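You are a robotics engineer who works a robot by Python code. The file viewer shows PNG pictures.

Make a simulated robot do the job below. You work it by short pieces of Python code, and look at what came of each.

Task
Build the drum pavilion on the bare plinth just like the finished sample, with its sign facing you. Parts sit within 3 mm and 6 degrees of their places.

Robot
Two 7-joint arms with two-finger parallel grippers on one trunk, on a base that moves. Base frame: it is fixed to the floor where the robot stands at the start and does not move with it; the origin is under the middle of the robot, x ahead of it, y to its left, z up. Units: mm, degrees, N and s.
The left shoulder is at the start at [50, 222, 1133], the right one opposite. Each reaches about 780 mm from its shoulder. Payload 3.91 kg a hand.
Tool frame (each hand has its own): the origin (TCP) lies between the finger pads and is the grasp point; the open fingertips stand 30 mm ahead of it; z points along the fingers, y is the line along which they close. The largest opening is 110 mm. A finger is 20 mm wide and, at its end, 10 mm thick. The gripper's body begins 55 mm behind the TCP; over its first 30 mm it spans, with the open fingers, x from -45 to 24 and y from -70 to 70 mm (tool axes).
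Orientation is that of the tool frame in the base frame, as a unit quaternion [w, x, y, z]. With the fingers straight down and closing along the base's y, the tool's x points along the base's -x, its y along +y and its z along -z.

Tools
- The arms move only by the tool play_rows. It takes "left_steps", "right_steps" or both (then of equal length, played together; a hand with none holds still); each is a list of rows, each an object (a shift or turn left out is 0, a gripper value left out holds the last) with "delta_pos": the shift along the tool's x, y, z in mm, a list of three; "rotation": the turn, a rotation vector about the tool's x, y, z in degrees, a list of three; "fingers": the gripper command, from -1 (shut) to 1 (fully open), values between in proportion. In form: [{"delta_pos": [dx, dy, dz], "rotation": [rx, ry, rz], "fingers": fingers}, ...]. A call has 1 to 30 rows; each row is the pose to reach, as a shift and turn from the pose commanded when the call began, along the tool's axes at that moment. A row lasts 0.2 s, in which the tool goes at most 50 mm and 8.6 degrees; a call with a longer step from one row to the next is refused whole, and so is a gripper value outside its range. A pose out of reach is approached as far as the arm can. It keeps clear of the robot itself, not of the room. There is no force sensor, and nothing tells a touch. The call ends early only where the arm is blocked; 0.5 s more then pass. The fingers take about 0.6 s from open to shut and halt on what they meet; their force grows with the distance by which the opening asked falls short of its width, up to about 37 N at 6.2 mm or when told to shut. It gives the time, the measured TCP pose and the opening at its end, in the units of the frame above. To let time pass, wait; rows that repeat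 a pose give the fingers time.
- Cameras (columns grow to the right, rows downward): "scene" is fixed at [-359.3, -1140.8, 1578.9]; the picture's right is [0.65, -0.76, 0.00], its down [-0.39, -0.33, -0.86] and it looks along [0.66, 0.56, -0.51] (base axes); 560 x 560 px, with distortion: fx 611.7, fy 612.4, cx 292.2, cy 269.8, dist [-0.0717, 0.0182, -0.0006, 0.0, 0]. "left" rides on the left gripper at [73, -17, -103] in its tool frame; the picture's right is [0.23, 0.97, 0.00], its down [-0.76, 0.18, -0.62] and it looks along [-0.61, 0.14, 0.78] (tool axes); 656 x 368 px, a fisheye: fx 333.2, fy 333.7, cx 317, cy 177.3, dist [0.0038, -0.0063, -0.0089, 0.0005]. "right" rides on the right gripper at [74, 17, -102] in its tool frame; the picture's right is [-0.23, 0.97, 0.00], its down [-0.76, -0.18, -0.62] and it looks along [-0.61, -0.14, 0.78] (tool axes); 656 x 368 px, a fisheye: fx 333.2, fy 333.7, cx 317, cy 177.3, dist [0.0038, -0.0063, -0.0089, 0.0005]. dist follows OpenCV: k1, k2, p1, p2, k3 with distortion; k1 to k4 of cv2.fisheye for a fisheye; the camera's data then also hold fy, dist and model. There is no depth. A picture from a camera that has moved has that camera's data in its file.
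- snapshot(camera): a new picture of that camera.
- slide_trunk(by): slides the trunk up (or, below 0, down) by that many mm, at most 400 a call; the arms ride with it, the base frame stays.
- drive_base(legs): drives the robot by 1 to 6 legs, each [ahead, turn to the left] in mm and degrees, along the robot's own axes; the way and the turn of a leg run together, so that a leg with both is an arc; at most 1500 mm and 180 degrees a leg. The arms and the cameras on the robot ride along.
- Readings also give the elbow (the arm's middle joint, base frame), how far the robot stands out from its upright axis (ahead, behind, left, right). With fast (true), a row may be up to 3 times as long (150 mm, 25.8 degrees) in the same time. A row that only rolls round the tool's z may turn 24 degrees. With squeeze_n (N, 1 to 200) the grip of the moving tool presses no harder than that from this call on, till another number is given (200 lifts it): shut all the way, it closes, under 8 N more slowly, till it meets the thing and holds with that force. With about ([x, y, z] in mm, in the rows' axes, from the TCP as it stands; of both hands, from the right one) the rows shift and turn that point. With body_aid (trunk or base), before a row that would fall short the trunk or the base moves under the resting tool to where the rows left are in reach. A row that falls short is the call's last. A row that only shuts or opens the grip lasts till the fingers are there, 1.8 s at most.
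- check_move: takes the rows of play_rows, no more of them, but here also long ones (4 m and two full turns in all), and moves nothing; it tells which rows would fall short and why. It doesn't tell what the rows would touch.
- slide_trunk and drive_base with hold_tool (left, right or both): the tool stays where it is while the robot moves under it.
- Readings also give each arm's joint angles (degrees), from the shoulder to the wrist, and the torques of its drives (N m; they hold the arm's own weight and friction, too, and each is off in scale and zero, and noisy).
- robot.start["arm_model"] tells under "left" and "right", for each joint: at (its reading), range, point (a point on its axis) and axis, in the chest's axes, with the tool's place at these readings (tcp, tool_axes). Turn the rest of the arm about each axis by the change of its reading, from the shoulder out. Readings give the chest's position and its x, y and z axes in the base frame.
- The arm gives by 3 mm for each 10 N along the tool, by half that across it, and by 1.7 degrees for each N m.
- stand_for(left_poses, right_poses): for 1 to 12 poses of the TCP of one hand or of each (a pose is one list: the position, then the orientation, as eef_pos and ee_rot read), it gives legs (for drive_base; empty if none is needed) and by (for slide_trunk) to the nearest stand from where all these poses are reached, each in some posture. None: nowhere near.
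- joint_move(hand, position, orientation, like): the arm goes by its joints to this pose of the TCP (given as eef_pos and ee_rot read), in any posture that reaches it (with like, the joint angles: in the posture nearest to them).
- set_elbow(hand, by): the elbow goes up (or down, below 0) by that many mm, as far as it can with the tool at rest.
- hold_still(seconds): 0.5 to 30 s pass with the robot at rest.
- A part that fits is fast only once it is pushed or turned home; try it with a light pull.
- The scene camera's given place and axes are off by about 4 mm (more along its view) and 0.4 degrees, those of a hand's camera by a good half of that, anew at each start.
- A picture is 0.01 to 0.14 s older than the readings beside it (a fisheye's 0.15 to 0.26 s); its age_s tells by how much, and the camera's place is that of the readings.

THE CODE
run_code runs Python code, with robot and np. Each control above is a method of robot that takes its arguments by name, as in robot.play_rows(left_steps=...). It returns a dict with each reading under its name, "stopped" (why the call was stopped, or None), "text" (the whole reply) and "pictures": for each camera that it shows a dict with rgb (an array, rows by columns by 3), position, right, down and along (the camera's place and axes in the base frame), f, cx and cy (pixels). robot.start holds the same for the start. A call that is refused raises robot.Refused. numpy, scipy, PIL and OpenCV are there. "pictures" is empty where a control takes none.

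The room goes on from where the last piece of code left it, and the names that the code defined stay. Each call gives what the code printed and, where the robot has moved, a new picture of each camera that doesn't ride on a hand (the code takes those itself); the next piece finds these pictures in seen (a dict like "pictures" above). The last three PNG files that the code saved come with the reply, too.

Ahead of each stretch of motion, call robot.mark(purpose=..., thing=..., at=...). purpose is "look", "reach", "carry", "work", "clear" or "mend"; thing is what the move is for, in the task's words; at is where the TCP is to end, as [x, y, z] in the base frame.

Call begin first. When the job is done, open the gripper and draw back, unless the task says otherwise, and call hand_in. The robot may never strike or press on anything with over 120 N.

Request:
begin()

```text
The code runs in /workdir/runs/start0.
time_s: 0.0
left_eef_pos: [277.8, -20.3, 1110.9]
left_ee_rot: [0.0, 0.001, 1.0, 0.0]
left_opening: 110.2
left_joint angles: [118.1, 11.9, -82.4, 108.8, -59.7, 93.0, -80.4]
left_joint torques: [14.67, 2.4, 4.51, -2.59, 0.04, 0.02, -0.13]
left_elbow: [307.4, 262.6, 1275.4]
right_eef_pos: [319.4, -425.2, 1041.6]
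right_ee_rot: [0.0, 0.0, 1.0, -0.001]
right_opening: 110.1
right_joint angles: [48.1, 91.9, -29.4, 114.1, -81.0, 106.5, -155.7]
right_joint torques: [6.43, 7.58, 6.68, -0.73, 0.06, 0.02, 0.04]
right_elbow: [62.6, -521.7, 1145.0]
trunk travel left (down, up): [-375.0, 107.0]
robot x, y, heading: [-0.1, 2.3, -0.2]
stands out: [375.0, 293.0, 318.0, 579.0]
chest position: [-1.2, -0.0, 1133.0]
chest axes: [[1.0, 0.0, 0.0], [0.0, 1.0, 0.0], [0.0, 0.0, 1.0]]
at 0 s; pictures: scene
```

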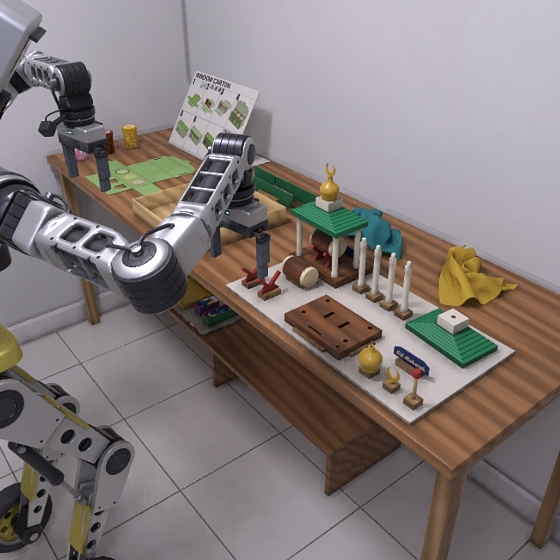

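```python
from PIL import Image
import cv2, json
print(robot.start.keys())
print(robot.start['arm_model'])
P={}
for c in ['scene','left','right']:
    r=robot.snapshot(camera=c)
    p=r['pictures'][c]; P[c]=p
    print(c,{k:(v if k!='rgb' else v.shape) for k,v in p.items()})
im=Image.fromarray(P['scene']['rgb']).crop((210,140,530,440)).resize((1280,1200),Image.LANCZOS); im.save('s.png')
Image.fromarray(P['left']['rgb']).resize((1312,736),Image.LANCZOS).save('l.png')
Image.fromarray(P['right']['rgb']).resize((1312,736),Image.LANCZOS).save('r.png')
```

```text
dict_keys(['stopped', 'text', 'time_s', 'left_eef_pos', 'left_ee_rot', 'left_opening', 'left_joint angles', 'left_joint torques', 'left_elbow', 'right_eef_pos', 'right_ee_rot', 'right_opening', 'right_joint angles', 'right_joint torques', 'right_elbow', 'trunk travel left (down, up)', 'robot x, y, heading', 'stands out', 'chest position', 'chest axes', 'pictures', 'arm_model'])
{'left': {'at': [118.08, 11.92, -82.39, 108.8, -59.66, 93.03, -80.39], 'range': [[-66.0, 170.0], [-23.0, 147.0], [-147.0, 147.0], [2.0, 144.0], [-164.0, 164.0], [-115.0, 115.0], [-172.0, 172.0]], 'point': [[50.0, 157.8, 0.0], [50.0, 222.2, 0.0], [127.1, 240.7, 41.1], [309.3, 264.3, 141.3], [311.1, 171.2, 156.3], [278.5, -21.6, 166.8], [278.5, -21.6, 111.8]], 'axis': [[0.0, -1.0, 0.0], [-0.4707, 0.0, 0.8823], [-0.8633, -0.2065, -0.4606], [0.4907, -0.1296, -0.8616], [0.1662, 0.9846, -0.0534], [0.9861, -0.1664, 0.0004], [-0.0003, 0.0006, 1.0]], 'slides': [False, False, False, False, False, False, False], 'tcp': [278.6, -21.7, -23.2], 'tool_axes': [[-1.0, -0.0005, -0.0003], [-0.0005, 1.0, -0.0006], [0.0003, -0.0006, -1.0]]}, 'right': {'at': [48.08, 91.86, -29.41, 114.15, -80.95, 106.47, -155.71], 'range': [[-66.0, 170.0], [-23.0, 147.0], [-147.0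, 147.0], [2.0, 144.0], [-164.0, 164.0], [-115.0, 115.0], [-172.0, 172.0]], 'point': [[50.0, -157.8, 0.0], [50.0, -222.2, 0.0], [47.8, -311.5, 1.9], [61.8, -520.0, 12.9], [149.6, -502.0, 42.0], [320.8, -424.8, 97.5], [320.8, -424.8, 42.5]], 'axis': [[0.0, -1.0, 0.0], [-0.6681, 0.0, -0.7441], [-0.0242, -0.9995, 0.0217], [-0.3198, 0.0283, 0.9471], [0.8742, 0.3943, 0.2834], [-0.4112, 0.9115, 0.0], [0.0, 0.0, -1.0]], 'slides': [False, False, False, False, False, False, False], 'tcp': [320.8, -424.8, -92.5], 'tool_axes': [[-1.0, 0.0002, 0.0], [0.0002, 1.0, 0.0], [0.0, 0.0, -1.0]]}}
scene {'position': array([ -359.3, -1140.8,  1578.9]), 'right': array([ 0.6457, -0.7636,  0.    ]), 'down': array([-0.3866, -0.3269, -0.8624]), 'along': array([ 0.6585,  0.5568, -0.5063]), 'f': 611.7, 'cx': 292.2, 'cy': 269.8, 'fy': 612.4, 'dist': array([-0.0717,  0.0182, -0.0006,  0.    ,  0.    ]), 'model': 'radial', 'age_s': 0.024, 'rgb': (560, 560, 3)}
left {'position': array([ 206. ,  -39.6, 1212.9]), 'right': array([-2.283e-01,  9.736e-01, -3.000e-04]), 'down': array([0.761 , 0.1786, 0.6236]), 'along': array([ 0.6073,  0.1421, -0.7817]), 'f': 333.2, 'cx': 317.0, 'cy': 177.3, 'fy': 333.7, 'dist': array([ 0.0038, -0.0063, -0.0089,  0.0005]), 'model': 'fisheye', 'age_s': 0.248, 'rgb': (368, 656, 3)}
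right {'position': array([ 248.3, -407.2, 1143.6]), 'right': array([ 2.268e-01,  9.739e-01, -6.000e-04]), 'down': array([ 0.7619, -0.1769,  0.6231]), 'along': array([ 0.6068, -0.1417, -0.7822]), 'f': 333.2, 'cx': 317.0, 'cy': 177.3, 'fy': 333.7, 'dist': array([ 0.0038, -0.0063, -0.0089,  0.0005]), 'model': 'fisheye', 'age_s': 0.199, 'rgb': (368, 656, 3)}
at 0 s; pictures: s.png, l.png, r.png
```

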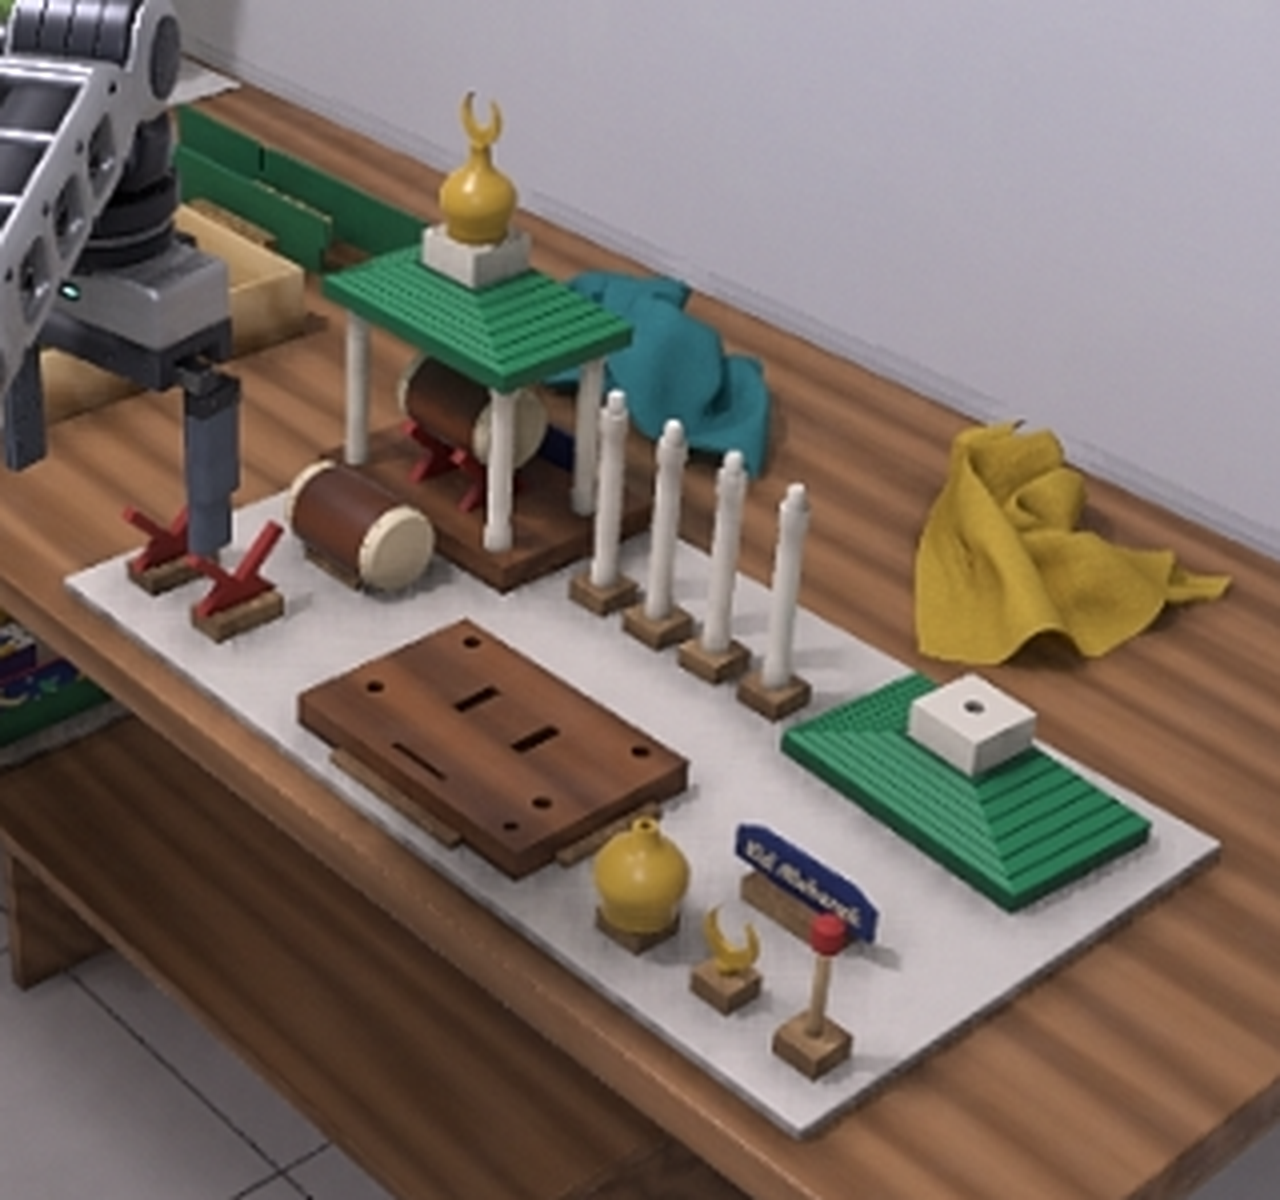

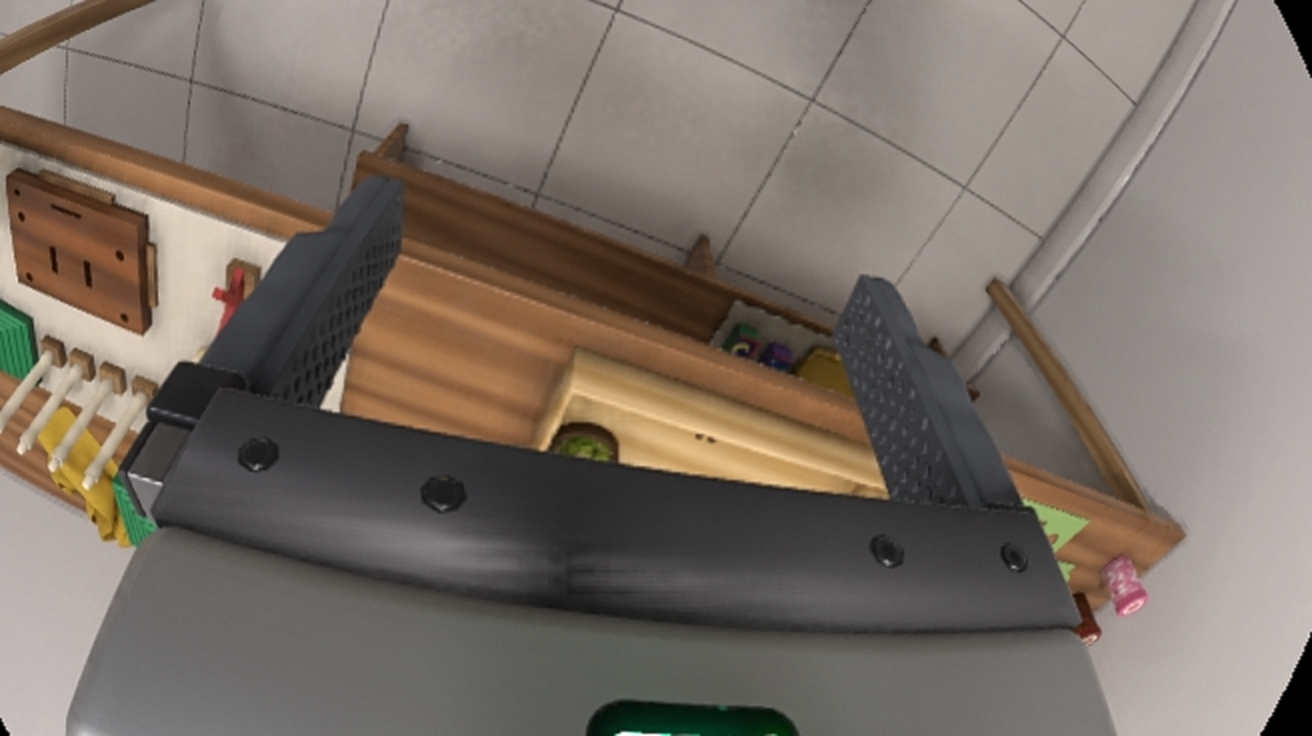

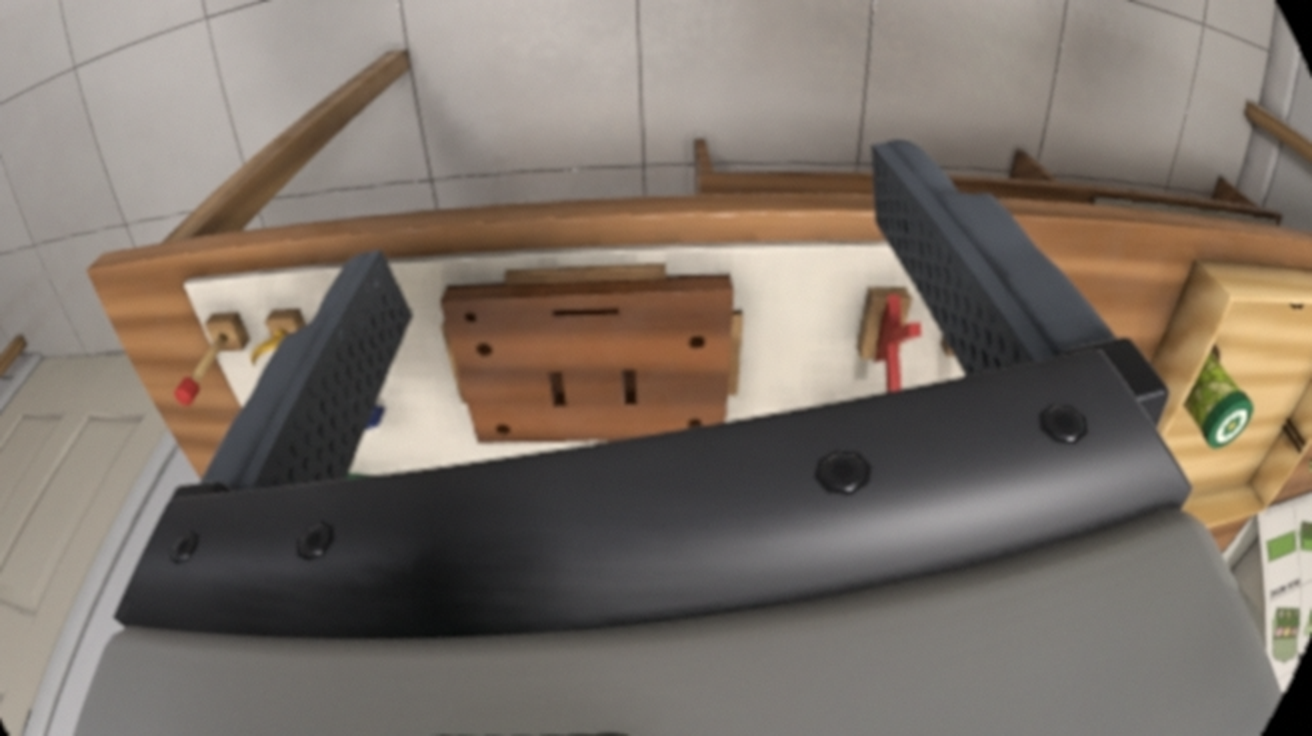

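```python
from scipy.spatial.transform import Rotation as Rot
from scipy.optimize import least_squares
from PIL import ImageDraw
import pickle, os
def camR(p): return np.array([p['right'],p['down'],p['along']])
def proj(p,X):
    X=np.atleast_2d(np.array(X,float)); c=(X-p['position'])@camR(p).T
    d=p['dist']
    if p['model']=='fisheye':
        r=np.hypot(c[:,0],c[:,1]); th=np.arctan2(r,c[:,2])
        td=th*(1+d[0]*th**2+d[1]*th**4+d[2]*th**6+d[3]*th**8)
        s=td/np.maximum(r,1e-9); x=c[:,0]*s; y=c[:,1]*s
    else:
        a=c[:,0]/c[:,2]; b=c[:,1]/c[:,2]; r2=a*a+b*b
        k=1+d[0]*r2+d[1]*r2**2+d[4]*r2**3
        x=a*k+2*d[2]*a*b+d[3]*(r2+2*a*a); y=b*k+d[2]*(r2+2*b*b)+2*d[3]*a*b
    return np.stack([p['f']*x+p['cx'],p['fy']*y+p['cy']],1)
def ray(p,uv):
    uv=np.atleast_2d(np.array(uv,float)); x=(uv[:,0]-p['cx'])/p['f']; y=(uv[:,1]-p['cy'])/p['fy']; d=p['dist']
    if p['model']=='fisheye':
        td=np.hypot(x,y); th=td.copy()
        for i in range(30): th=td/(1+d[0]*th**2+d[1]*th**4+d[2]*th**6+d[3]*th**8)
        s=np.sin(th)/np.maximum(td,1e-9); c=np.stack([x*s,y*s,np.cos(th)],1)
    else:
        a=x.copy(); b=y.copy()
        for i in range(30):
            r2=a*a+b*b; k=1+d[0]*r2+d[1]*r2**2+d[4]*r2**3
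            a,b=(x-(2*d[2]*a*b+d[3]*(r2+2*a*a)))/k,(y-(d[2]*(r2+2*b*b)+2*d[3]*a*b))/k
        c=np.stack([a,b,np.ones_like(a)],1); c/=np.linalg.norm(c,axis=1)[:,None]
    return c@camR(p)
def hit(p,uv,val,ax=2):
    d=ray(p,uv); t=(val-p['position'][ax])/d[:,ax]; return p['position']+d*t[:,None]
def tri(obs):
    A=np.zeros((3,3)); b=np.zeros(3)
    for p,uv in obs:
        d=ray(p,uv)[0]; M=np.eye(3)-np.outer(d,d); A+=M; b+=M@p['position']
    X=np.linalg.solve(A,b)
    return X,[np.round(proj(p,X)[0]-uv,1) for p,uv in obs]
def crop(p,box,s,fn=None,pts=None,grid=10,lines=None,gamma=1):
    x0,y0,x1,y1=box
    a=p['rgb']
    if gamma!=1: a=(255*(a/255.)**gamma).astype(np.uint8)
    im=Image.fromarray(a).crop(box).resize((int((x1-x0)*s),int((y1-y0)*s)),Image.BICUBIC)
    d=ImageDraw.Draw(im)
    f=lambda u,v:((u-x0+.5)*s,(v-y0+.5)*s)
    if grid:
        for u in range((x0//grid+1)*grid,x1,grid):
            X=f(u,0)[0]; d.line([(X,0),(X,6)],fill=(255,255,0)); d.text((X+2,6),str(u),fill=(255,255,0))
        for v in range((y0//grid+1)*grid,y1,grid):
            Y=f(0,v)[1]; d.line([(0,Y),(6,Y)],fill=(255,255,0)); d.text((8,Y-4),str(v),fill=(255,255,0))
    if pts is not None:
        for u,v in pts:
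            X,Y=f(u,v); d.line([(X-4,Y),(X+4,Y)],fill=(0,255,255)); d.line([(X,Y-4),(X,Y+4)],fill=(0,255,255))
    if lines is not None:
        for L in lines: d.line([f(u,v) for u,v in L],fill=(0,255,255))
    if fn: im.save(fn)
    return im
np.set_printoptions(precision=1,suppress=True,linewidth=160)
S0,L0,R0=P['scene'],P['left'],P['right']
r=robot.snapshot(camera='scene'); print(np.abs(r['pictures']['scene']['rgb'].astype(float)-S0['rgb']).mean())
crop(S0,(280,155,420,300),8,'a.png')
crop(S0,(220,240,400,370),7,'b.png')
crop(S0,(340,290,520,430),7,'c.png')
```

```text
0.8079326105442177
at 0 s; pictures: a.png, b.png, c.png
```

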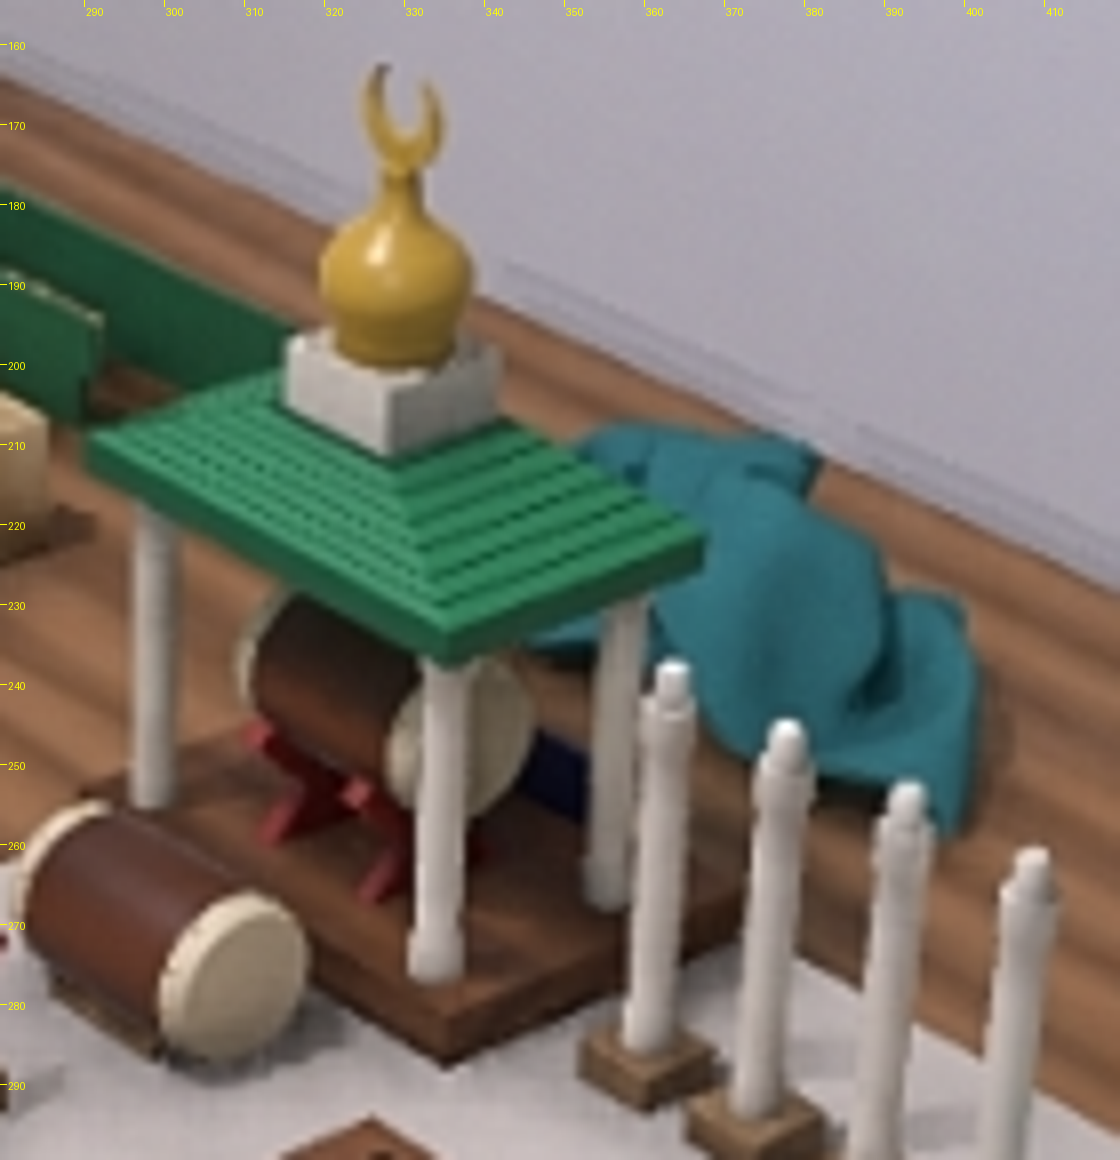

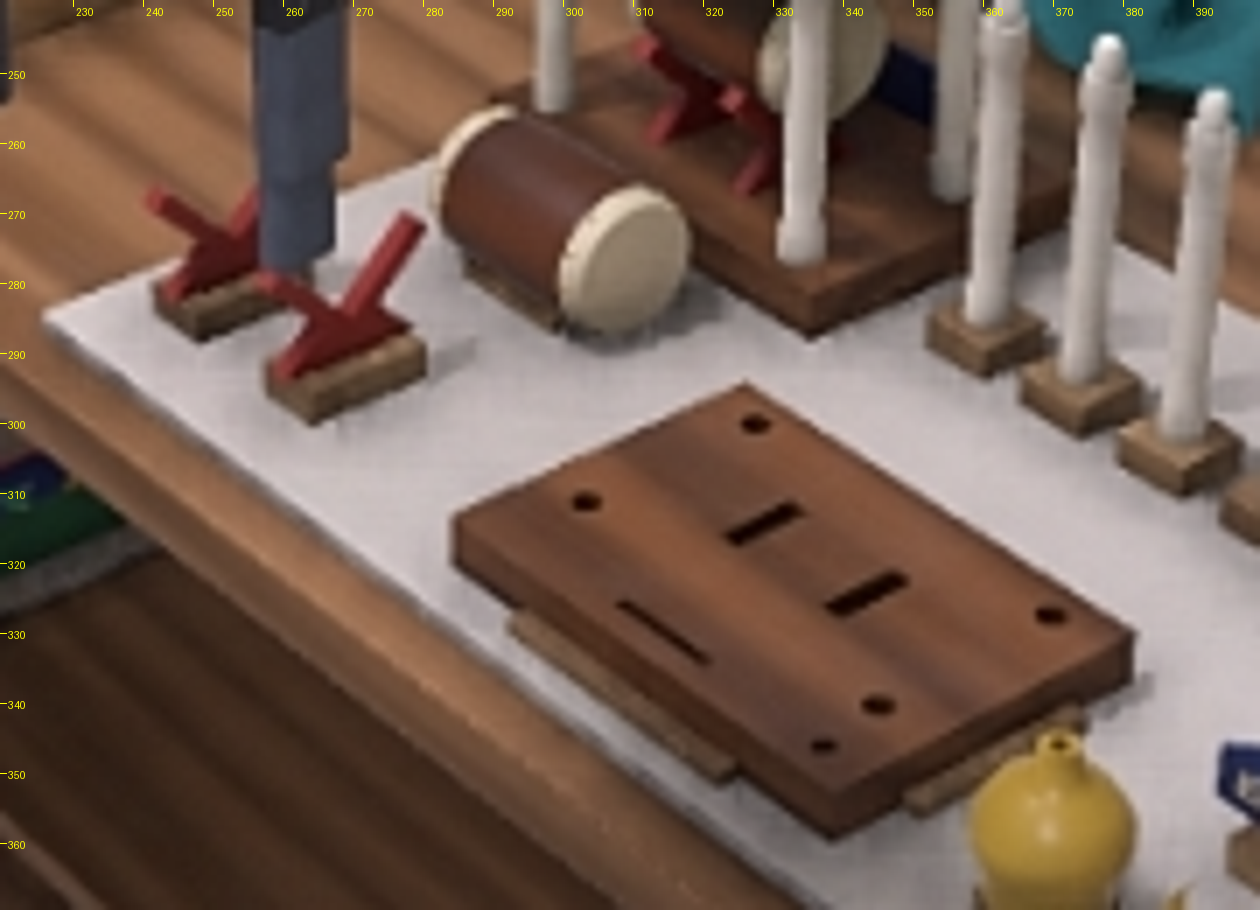

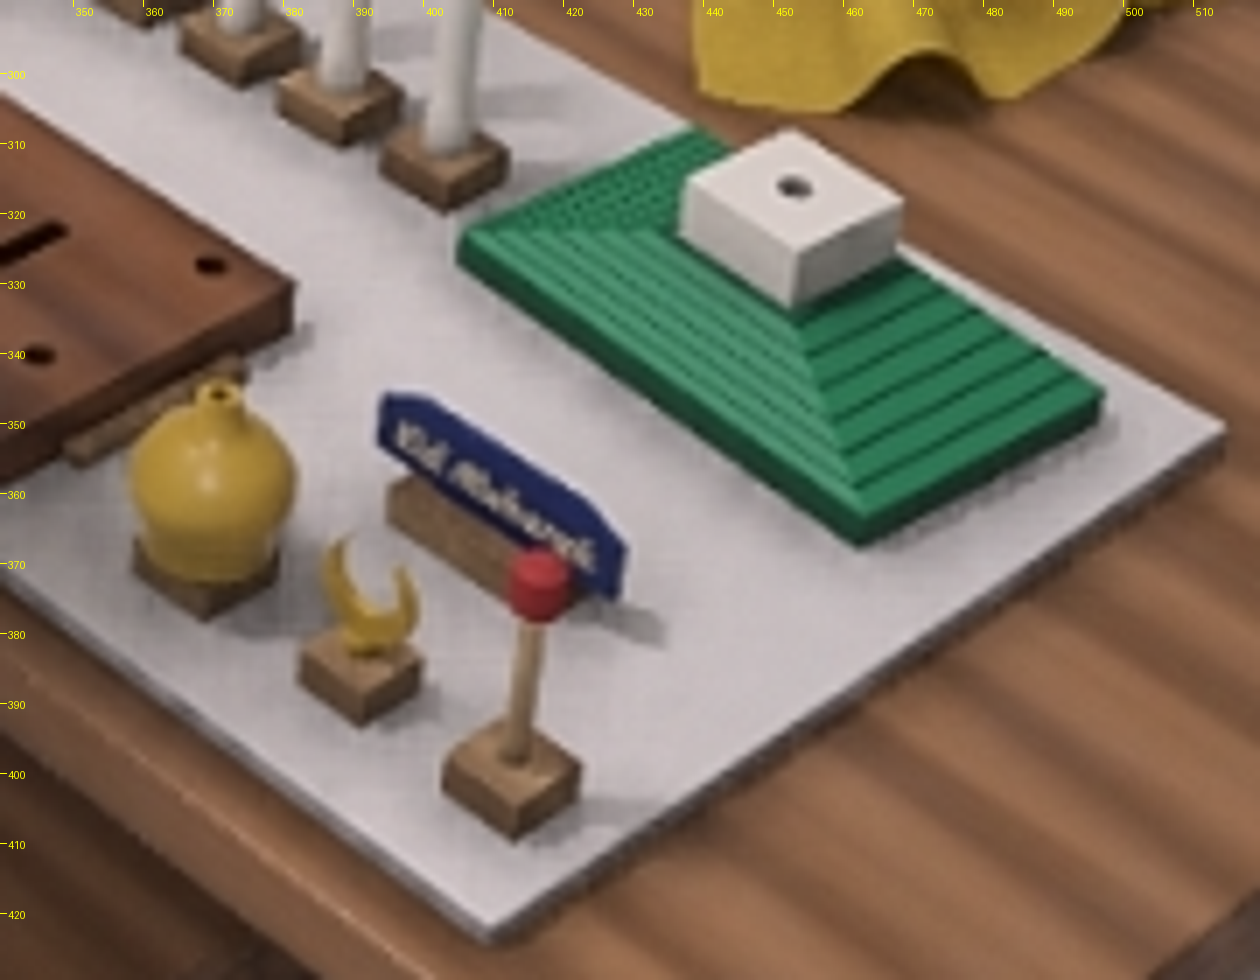

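```python
crop(R0,(205,120,385,230),7,'a.png')
crop(L0,(0,70,130,260),6,'b.png')
crop(R0,(70,120,210,240),7,'c.png')
```

```text
at 0 s; pictures: a.png, b.png, c.png
```

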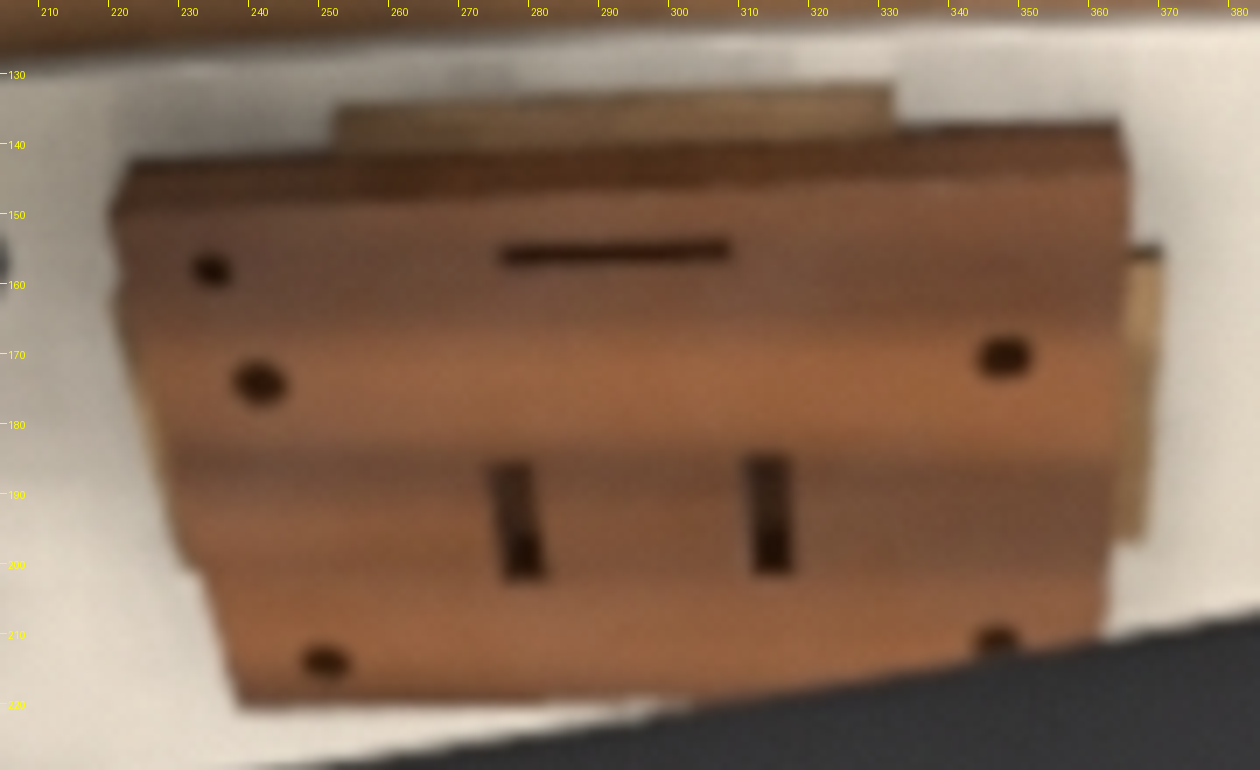

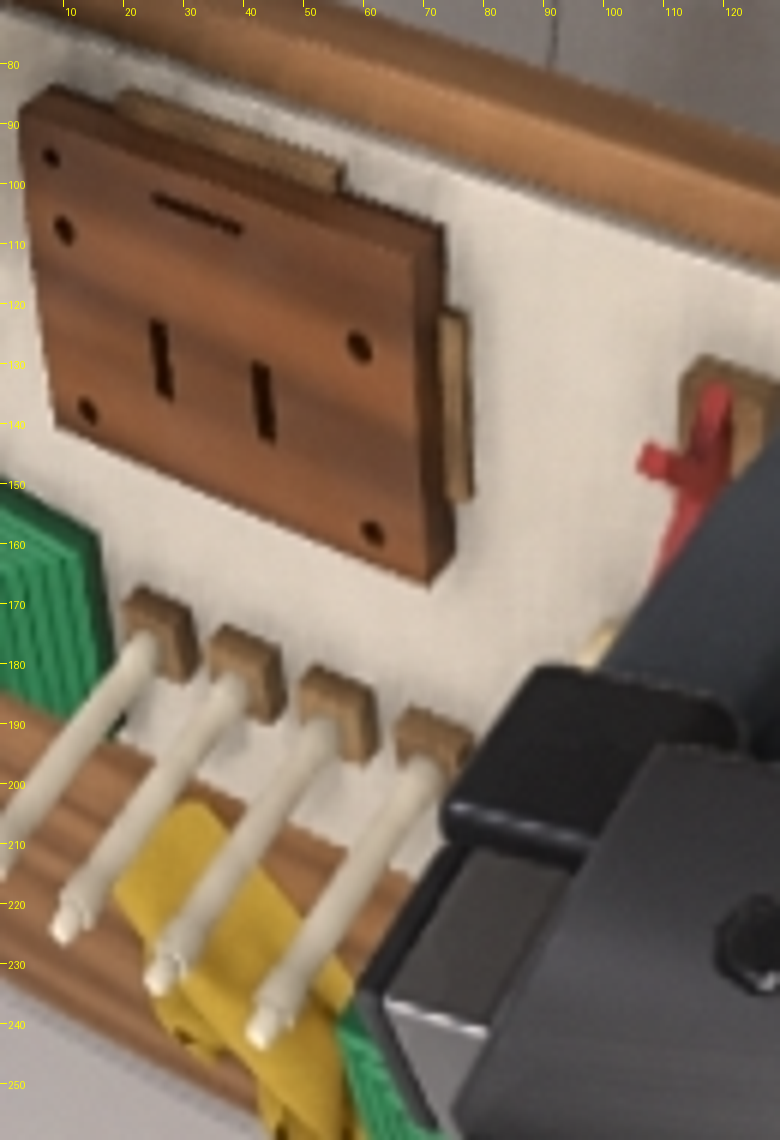

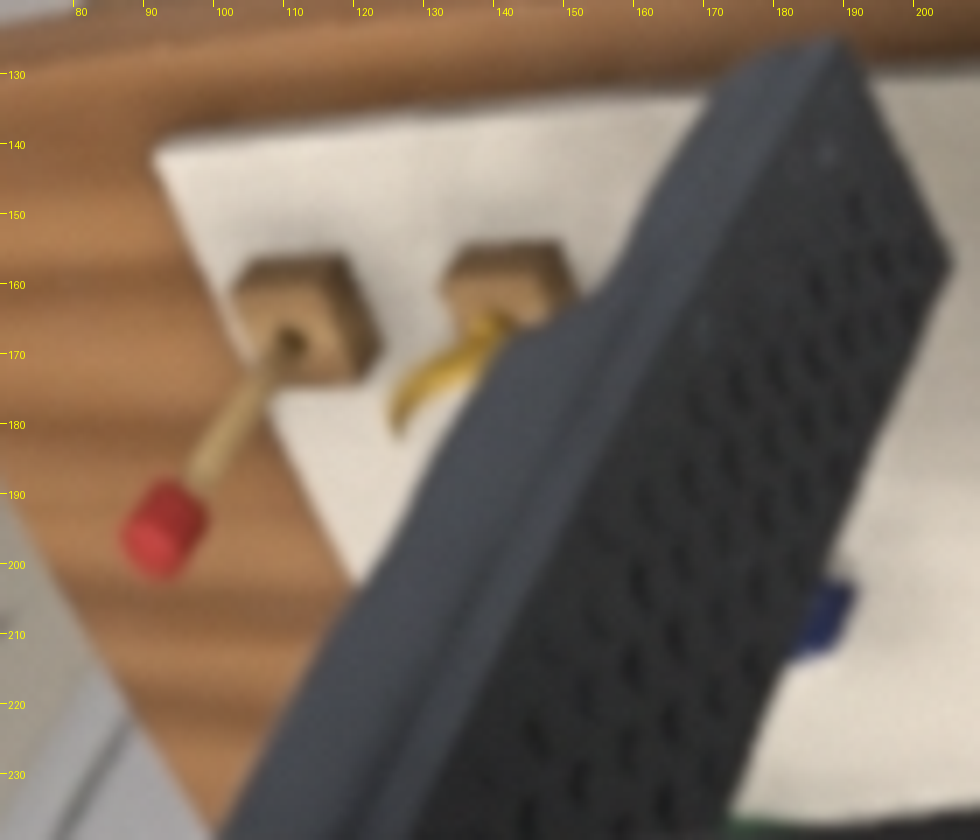

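```python
def blob(p,uv,rx=5,ry=None,it=3):
    ry=ry or rx
    g=p['rgb'][:,:,0].astype(float)
    u,v=uv
    for k in range(it):
        x0,x1,y0,y1=int(round(u-rx)),int(round(u+rx))+1,int(round(v-ry)),int(round(v+ry))+1
        w=g[y0:y1,x0:x1]
        bg=np.median(np.concatenate([w[0],w[-1],w[:,0],w[:,-1]])); mn=w.min()
        a=np.clip((bg-w)/(bg-mn)-0.25,0,0.4)
        Y,X=np.mgrid[y0:y1,x0:x1]; u=(a*X).sum()/a.sum(); v=(a*Y).sum()/a.sum()
    return np.array([u,v])
H={'NL':[(303.2,311),(59.3,127),(348,170.5)],'NR':[(345,340),(10,107.5),(241.5,174.3)],'FL':[(327.4,300),(61.4,158),None],'FR':[(369.6,327.2),(13.7,138),(251,214)],'B':[(337.2,346),(8,95.5),(234.7,158)],
'TL':[(328.5,314.3),(43.2,136.3),(314.5,193)],'TR':[(343.2,324.2),(26.2,129.3),(278.4,194)],'SG':[(314.3,329.7),(32.2,105),(292.3,155.6)]}
OBS={}
for k,v in H.items():
    o=[]
    for p,uv,rr in zip([S0,L0,R0],v,[4,4,6]):
        if uv is None: continue
        if k in('TL','TR'): b=blob(p,uv,*({'radial':(8,5)}.get(p['model'],(5,9) if p is L0 else (7,12))))
        elif k=='SG': b=blob(p,uv,*((9,7) if p is S0 else (10,6) if p is L0 else (20,5)))
        else: b=blob(p,uv,rr)
        o.append((p,b))
    OBS[k]=o
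    print(k,[b for p,b in o],tri(o))
    if len(o)==3: print('   LR',tri(o[1:])[0],'SR',tri([o[0],o[2]])[0])
print('beater base',tri([(S0,(413.2,397.6)),(R0,(111,168.7))]))
print('beater top',tri([(S0,(416.7,370.5)),(R0,(91.7,198))]))
print('mat corner',tri([(S0,(409.5,422)),(R0,(91.5,141.5))]))
for a,b in [((363.6,238),(42.7,242)),((378,245.5),(25.7,233)),((393.2,253.2),(9.7,224.7))]: print('post top',tri([(S0,a),(L0,b)]))
```

```text
NL [array([302.9, 311.8]), array([ 59.7, 126.9]), array([348.1, 170.2])] (array([ 516.7, -427.8,  803.1]), [array([-1.2,  1.6]), array([-0.1, -0.5]), array([0.4, 4. ])])
   LR [ 515.5 -427.7  801.1] SR [ 514.8 -428.6  804.5]
NR [array([345. , 340.3]), array([ 10.2, 107.8]), array([241.6, 174.3])] (array([ 491. , -563.9,  804.3]), [array([-0.8,  1.8]), array([-0.7, -1. ]), array([2. , 3.9])])
   LR [ 493.6 -568.6  797. ] SR [ 487.1 -564.9  807.6]
FL [array([327.4, 300.2]), array([ 61.7, 158.4])] (array([ 590.9, -442.2,  804.9]), [array([-0.4,  0.8]), array([-0.3,  1.1])])
FR [array([370.4, 326.6]), array([ 13.9, 139.4]), array([251. , 215.5])] (array([ 565.1, -578. ,  805.1]), [array([-0.5,  1.8]), array([-0.6, -0.8]), array([1.8, 3.2])])
   LR [ 569.5 -583.5  797.5] SR [ 561.3 -578.9  808. ]
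B [array([335.9, 347.6]), array([ 8. , 95.8]), array([234.8, 158.1])] (array([ 463.7, -562.7,  803.4]), [array([0. , 0.9]), array([-0.6, -1.8]), array([2.4, 3.2])])
   LR [ 467.4 -568.2  796.1] SR [ 459.1 -563.8  806.5]
TL [array([328.5, 314.5]), array([ 43.5, 136.4]), array([314.5, 192.8])] (array([ 544.7, -478.8,  803.3]), [array([-1. ,  1.8]), array([-0.2, -0.4]), array([0.8, 3.8])])
   LR [ 544.5 -479.6  800. ] SR [ 542.5 -479.6  804.9]
TR [array([343.1, 324.5]), array([ 26.4, 129.1]), array([278.4, 193.9])] (array([ 535.1, -526.8,  803.4]), [array([-0.8,  1.8]), array([-0.5, -0.6]), array([1.5, 3.5])])
   LR [ 537.1 -529.8  797.7] SR [ 531.8 -527.8  806.1]
SG [array([313. , 333.7]), array([ 34.3, 103.1]), array([291.9, 155.8])] (array([ 478.2, -491.4,  797.3]), [array([0.2, 0.6]), array([-0.6, -0.8]), array([1.8, 1.3])])
   LR [ 481.3 -494.8  791.9] SR [ 474.8 -492.7  800.5]
beater base (array([ 431.4, -762.1,  804.1]), [array([-1.2,  1.5]), array([-0.1,  2.3])])
beater top (array([ 432. , -761.8,  868.1]), [array([-1.1,  1.5]), array([-0. ,  2.4])])
mat corner (array([ 386. , -782.9,  789.5]), [array([-1.5,  1.5]), array([-0.2,  2.5])])
post top (array([ 704.3, -456.5,  924.6]), [array([-0.4,  1.2]), array([-0.3,  1.5])])
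post top (array([ 695.6, -501.8,  924.1]), [array([-0.4,  1.3]), array([-0.3,  1.5])])
post top (array([ 687.1, -547.6,  924.5]), [array([-0.4,  1.2]), array([-0.3,  1.3])])
at 0 s; pictures: none, as the robot has not moved
```

```python
r=robot.snapshot(camera='right'); print(r['text']); print({k:v for k,v in r.items() if k not in('pictures','text')}); print({k:v for k,v in r['pictures']['right'].items() if k!='rgb'})
print(robot.start['text'])
print([m for m in dir(robot) if not m.startswith('_')])
acc=[robot.snapshot(camera='scene')['pictures']['scene']['rgb'].astype(float) for i in range(6)]
S0=dict(S0); S0['rgb']=np.mean(acc,0).round().astype(np.uint8)
crop(S0,(325,225,420,325),12,'a.png',gamma=1.8)
crop(S0,(230,255,300,310),16,'b.png',gamma=0.7)
crop(S0,(280,205,380,292),12,'c.png',gamma=0.55)
```

```text
taken
{'stopped': None, 'taken': ''}
{'position': array([ 248.3, -407.2, 1143.6]), 'right': array([ 0.2,  1. , -0. ]), 'down': array([ 0.8, -0.2,  0.6]), 'along': array([ 0.6, -0.1, -0.8]), 'f': 333.2, 'cx': 317.0, 'cy': 177.3, 'fy': 333.7, 'dist': array([ 0., -0., -0.,  0.]), 'model': 'fisheye', 'age_s': 0.199}
time_s: 0.0
left_eef_pos: [277.8, -20.3, 1110.9]
left_ee_rot: [0.0, 0.001, 1.0, 0.0]
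left_opening: 110.2
left_joint angles: [118.1, 11.9, -82.4, 108.8, -59.7, 93.0, -80.4]
left_joint torques: [14.67, 2.4, 4.51, -2.59, 0.04, 0.02, -0.13]
left_elbow: [307.4, 262.6, 1275.4]
right_eef_pos: [319.4, -425.2, 1041.6]
right_ee_rot: [0.0, 0.0, 1.0, -0.001]
right_opening: 110.1
right_joint angles: [48.1, 91.9, -29.4, 114.1, -81.0, 106.5, -155.7]
right_joint torques: [6.43, 7.58, 6.68, -0.73, 0.06, 0.02, 0.04]
right_elbow: [62.6, -521.7, 1145.0]
trunk travel left (down, up): [-375.0, 107.0]
robot x, y, heading: [-0.1, 2.3, -0.2]
stands out: [375.0, 293.0, 318.0, 579.0]
chest position: [-1.2, -0.0, 1133.0]
chest axes: [[1.0, 0.0, 0.0], [0.0, 1.0, 0.0], [0.0, 0.0, 1.0]]
['Refused', 'start']
at 0 s; pictures: a.png, b.png, c.png
```

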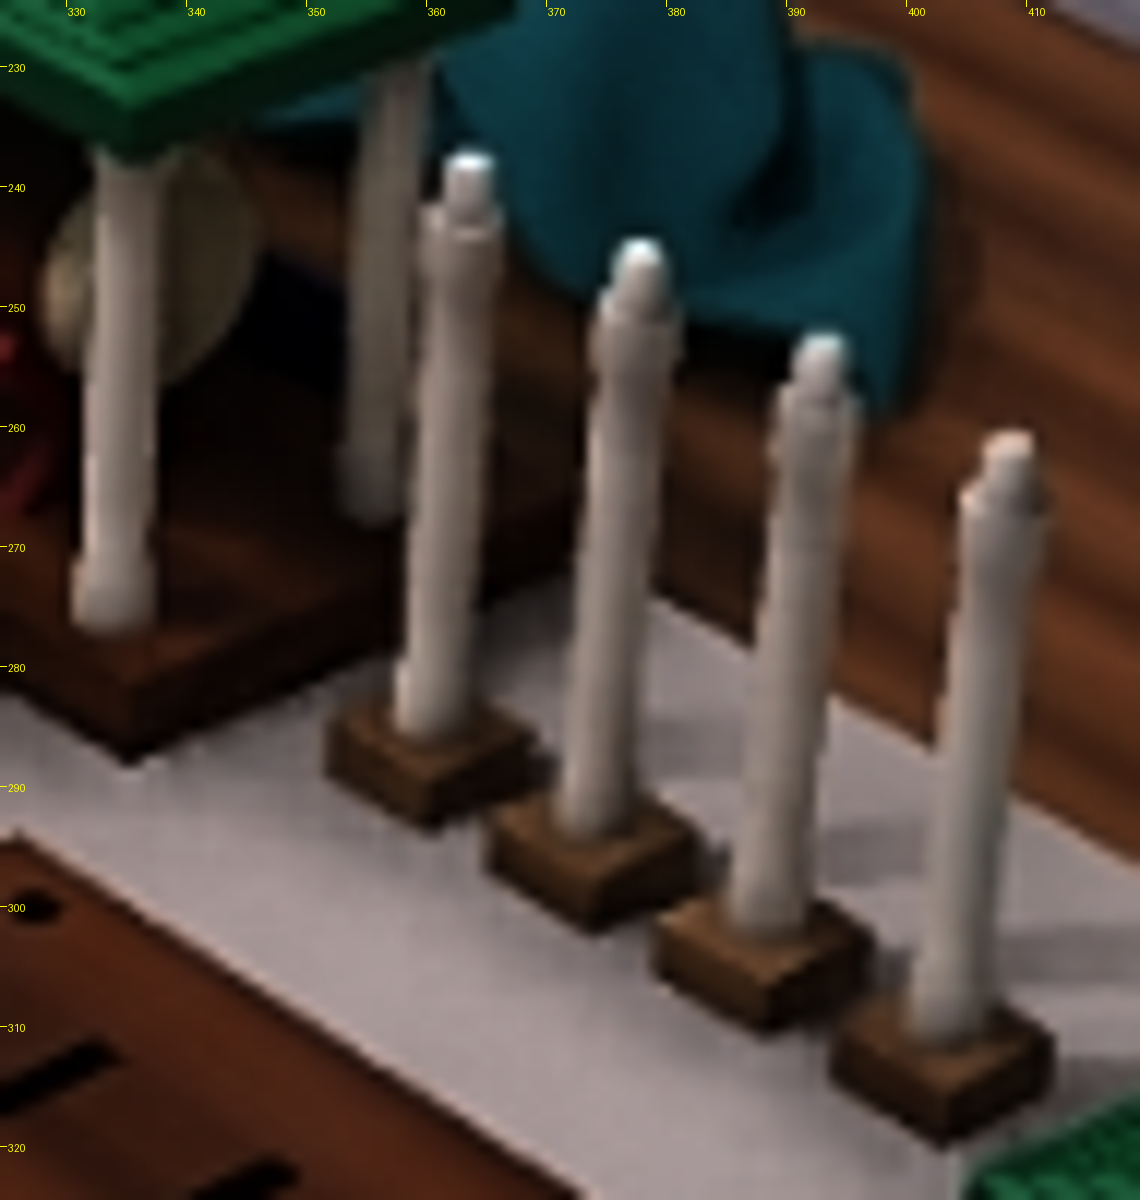

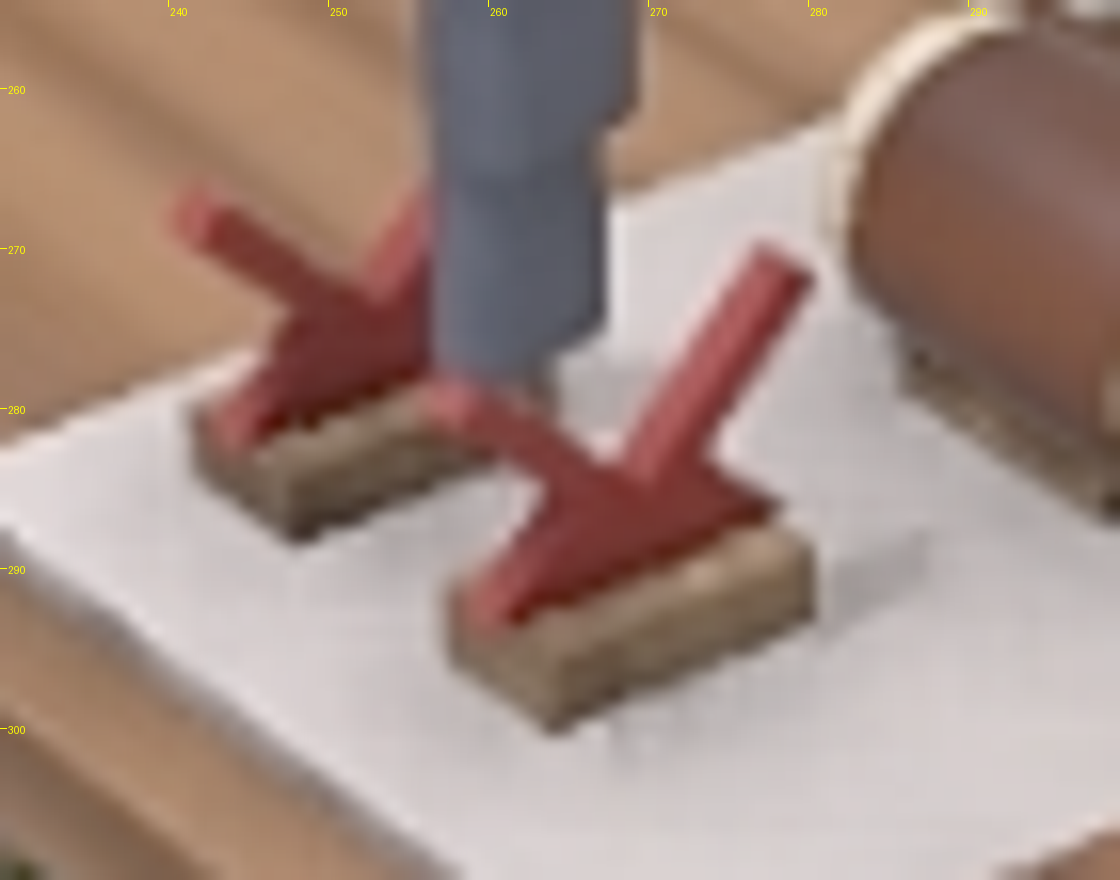

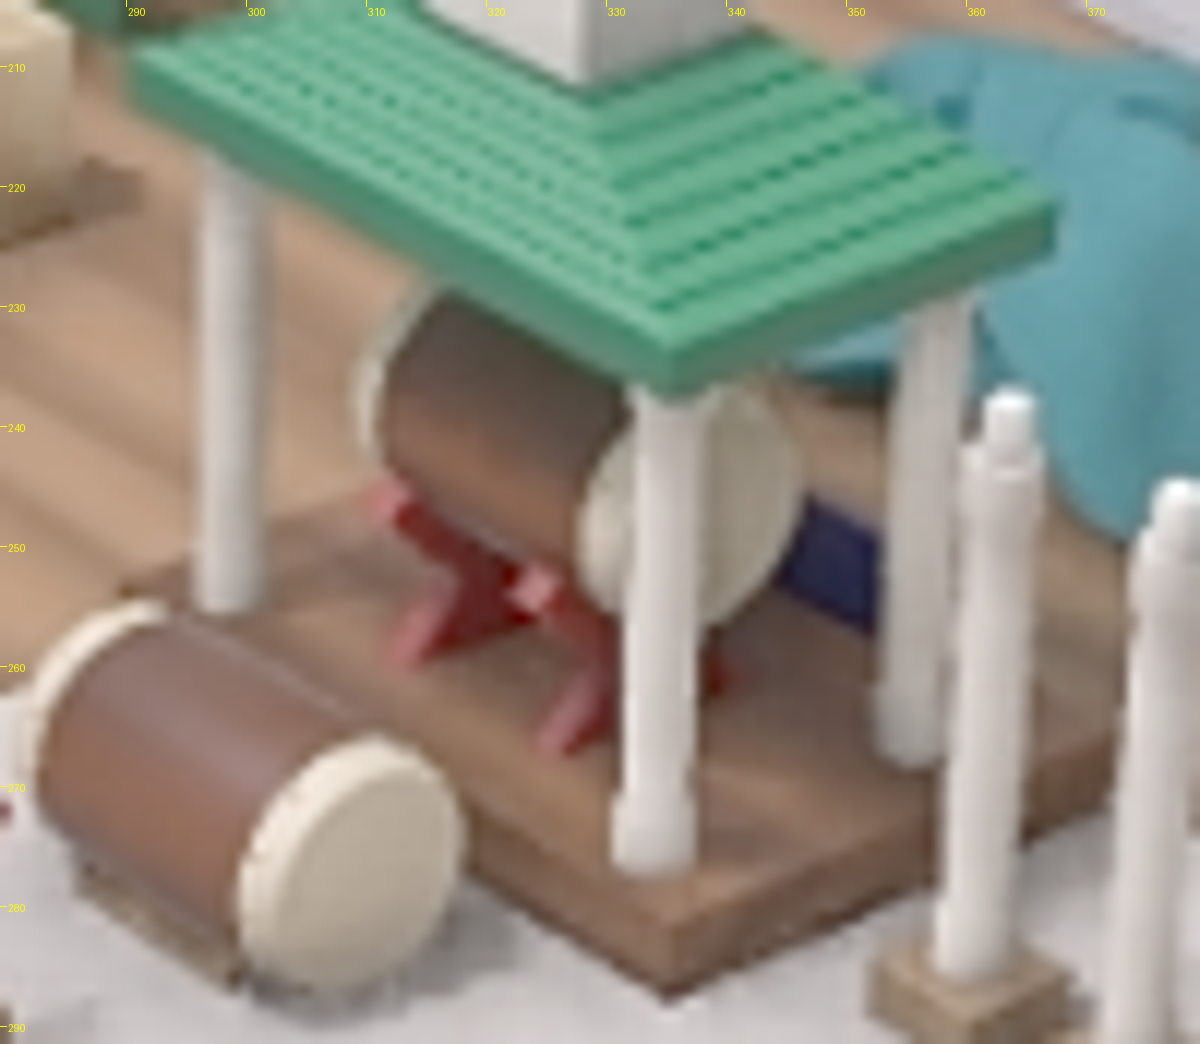

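```python
OBS['SG']=[(S0,np.array((314.3,329.7))),(L0,np.array((32.2,105))),(R0,np.array((292.3,155.6)))]
ang=np.radians(-10.7); U=np.array([np.cos(ang),np.sin(ang),0]); V=np.array([-np.sin(ang),np.cos(ang),0]); C0=np.array([541,-503,0.])
def loc(X):
    X=np.array(X)-C0; return np.stack([X@U,X@V,X[...,2]],-1)
def W(u,v,z): return C0+u*U+v*V+np.array([0,0,z])
off=np.array([-0.8,1.6])
def sh(uv,z): return hit(S0,np.array(uv)+off,z)[0]
for k,uv,z in [('NL',(303.2,311),803),('NR',(345,340),803),('FL',(327.4,300),803),('FR',(369.6,327.2),803),('B',(337.2,346),803),('SG',(314.3,329.7),803),('TL',(328.5,314.3),803),('TR',(343.2,324.2),803),
 ('pl NL',(284,313.5),803),('pl NR',(338.5,353),803),('pl FL',(326,294),803),('pl FR',(381.5,330),803),('pl NR b',(338.5,359.5),787),
 ('tr2 holder c',(264,300.3),787),('tr2 holder far',(280.4,293),787),('tr2 holder nl',(257.5,295.5),787),('tr1 holder c',(248,288.5),787),('drum end',(309.3,277),815),
 ('dome hold',(368.7,377.7),787),('cres hold',(391,393),787),('beater hold',(413,409.5),787),('sign hold',(394.8,364.5),787),
 ('roof NL',(405,327),787),('roof NR',(462.3,367.7),787),('roof FR',(497,350),787),('post4 hold',(403,320),787),('post1 hold',(360,293.5),787),
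 ('samp NR',(335.2,287.8),787),('samp post',(334,275.5),803),('samp post',(298.3,254),803),('samp post',(355.5,266.5),803),('samp roof NR',(335.3,237.5),912),('samp roof NL',(290.3,213),912),('samp roof FR',(367.4,225.5),912),
 ('mat NL',(226,284.5),787),('mat NR',(409.5,422),787),('mat FR',(514.5,350.5),787),('table NR',(451,470),781)]:
    X=sh(uv,z); print(k,X,loc(X))
print('bench foot',tri([(S0,(328,493)),(L0,(202,63)),(R0,(350,70))]))
print('leg foot',hit(R0,(198,28),0),hit(L0,(497,141),0))
print('bench feet',loc(hit(L0,(202,63),0)),loc(hit(L0,(352,118),0)),loc(hit(R0,(350,70),0)), loc([0,0,0.]))
Image.fromarray(S0['rgb']).resize((1120,1120),Image.BICUBIC).save('a.png')
```

```text
NL [ 520.2 -427.1  803. ] [-34.6  70.7 803. ]
NR [ 493.8 -561.8  803. ] [-35.4 -66.6 803. ]
FL [ 590.7 -441.3  803. ] [ 37.3  69.9 803. ]
FR [ 564.8 -575.6  803. ] [ 36.9 -66.9 803. ]
B [ 467.  -561.5  803. ] [-61.9 -71.3 803. ]
SG [ 480.9 -490.1  803. ] [-61.4   1.5 803. ]
TL [ 546.4 -478.2  803. ] [  0.8  25.3 803. ]
TR [ 537.1 -525.5  803. ] [  0.3 -22.8 803. ]
pl NL [ 485.  -400.7  803. ] [-74.   90.2 803. ]
pl NR [ 450.1 -577.4  803. ] [-75.5 -90.  803. ]
pl FL [ 608.8 -423.3  803. ] [ 51.8  90.9 803. ]
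pl FR [ 572.8 -600.9  803. ] [ 49.4 -90.3 803. ]
pl NR b [ 449.7 -578.5  787. ] [-75.7 -91.1 787. ]
tr2 holder c [ 513.1 -313.9  787. ] [-62.5 180.6 787. ]
tr2 holder far [ 561.8 -322.5  787. ] [-13.1 181.2 787. ]
tr2 holder nl [ 518.4 -288.2  787. ] [-62.1 206.9 787. ]
tr1 holder c [ 526.2 -249.3  787. ] [-61.6 246.5 787. ]
drum end [ 627.7 -357.7  815. ] [ 58.2 158.9 815. ]
dome hold [ 442.5 -657.7  787. ] [ -68.1 -170.3  787. ]
cres hold [ 432.9 -715.4  787. ] [ -66.7 -228.8  787. ]
beater hold [ 420.8 -771.   787. ] [ -68.3 -285.6  787. ]
sign hold [ 510.1 -675.4  787. ] [   1.6 -175.1  787. ]
roof NL [ 634.8 -623.5  787. ] [ 114.5 -100.9  787. ]
roof NR [ 588.8 -785.7  787. ] [  99.5 -269.   787. ]
roof FR [ 688.3 -815.6  787. ] [ 202.8 -279.9  787. ]
post4 hold [ 654.9 -606.   787. ] [131.  -80.1 787. ]
post1 hold [ 682.9 -469.3  787. ] [133.2  59.4 787. ]
samp NR [ 665.1 -408.7  787. ] [104.4 115.7 787. ]
samp post [ 687.9 -387.3  803. ] [122.8 141.  803. ]
samp post [ 714.6 -250.9  803. ] [123.7 280.  803. ]
samp post [ 757.9 -402.3  803. ] [194.5 139.2 803. ]
samp roof NR [ 681.4 -391.4  912. ] [117.2 135.8 912. ]
samp roof NL [ 715.3 -223.2  912. ] [119.3 307.3 912. ]
samp roof FR [ 783.  -413.3  912. ] [221.2 133.1 912. ]
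mat NL [ 504.6 -195.5  787. ] [-92.9 295.4 787. ]
mat NR [ 388.9 -782.8  787. ] [ -97.5 -303.2  787. ]
mat FR [ 710.4 -845.   787. ] [ 230.  -304.6  787. ]
table NR [ 342.3 -891.8  781. ] [-123.1 -418.9  781. ]
bench foot (array([ 694.5, -388.3,   -2.3]), [array([-2.3,  1.7]), array([-0.4, -0.6]), array([0.2, 3. ])])
leg foot [[ 386.1 -870.7    0. ]] [[740.  960.1   0. ]]
bench feet [[130.8 143.8   0. ]] [[125.2 790.2   0. ]] [[116.9 140.3   0. ]] [-625.   393.8    0. ]
at 0 s; pictures: a.png
```

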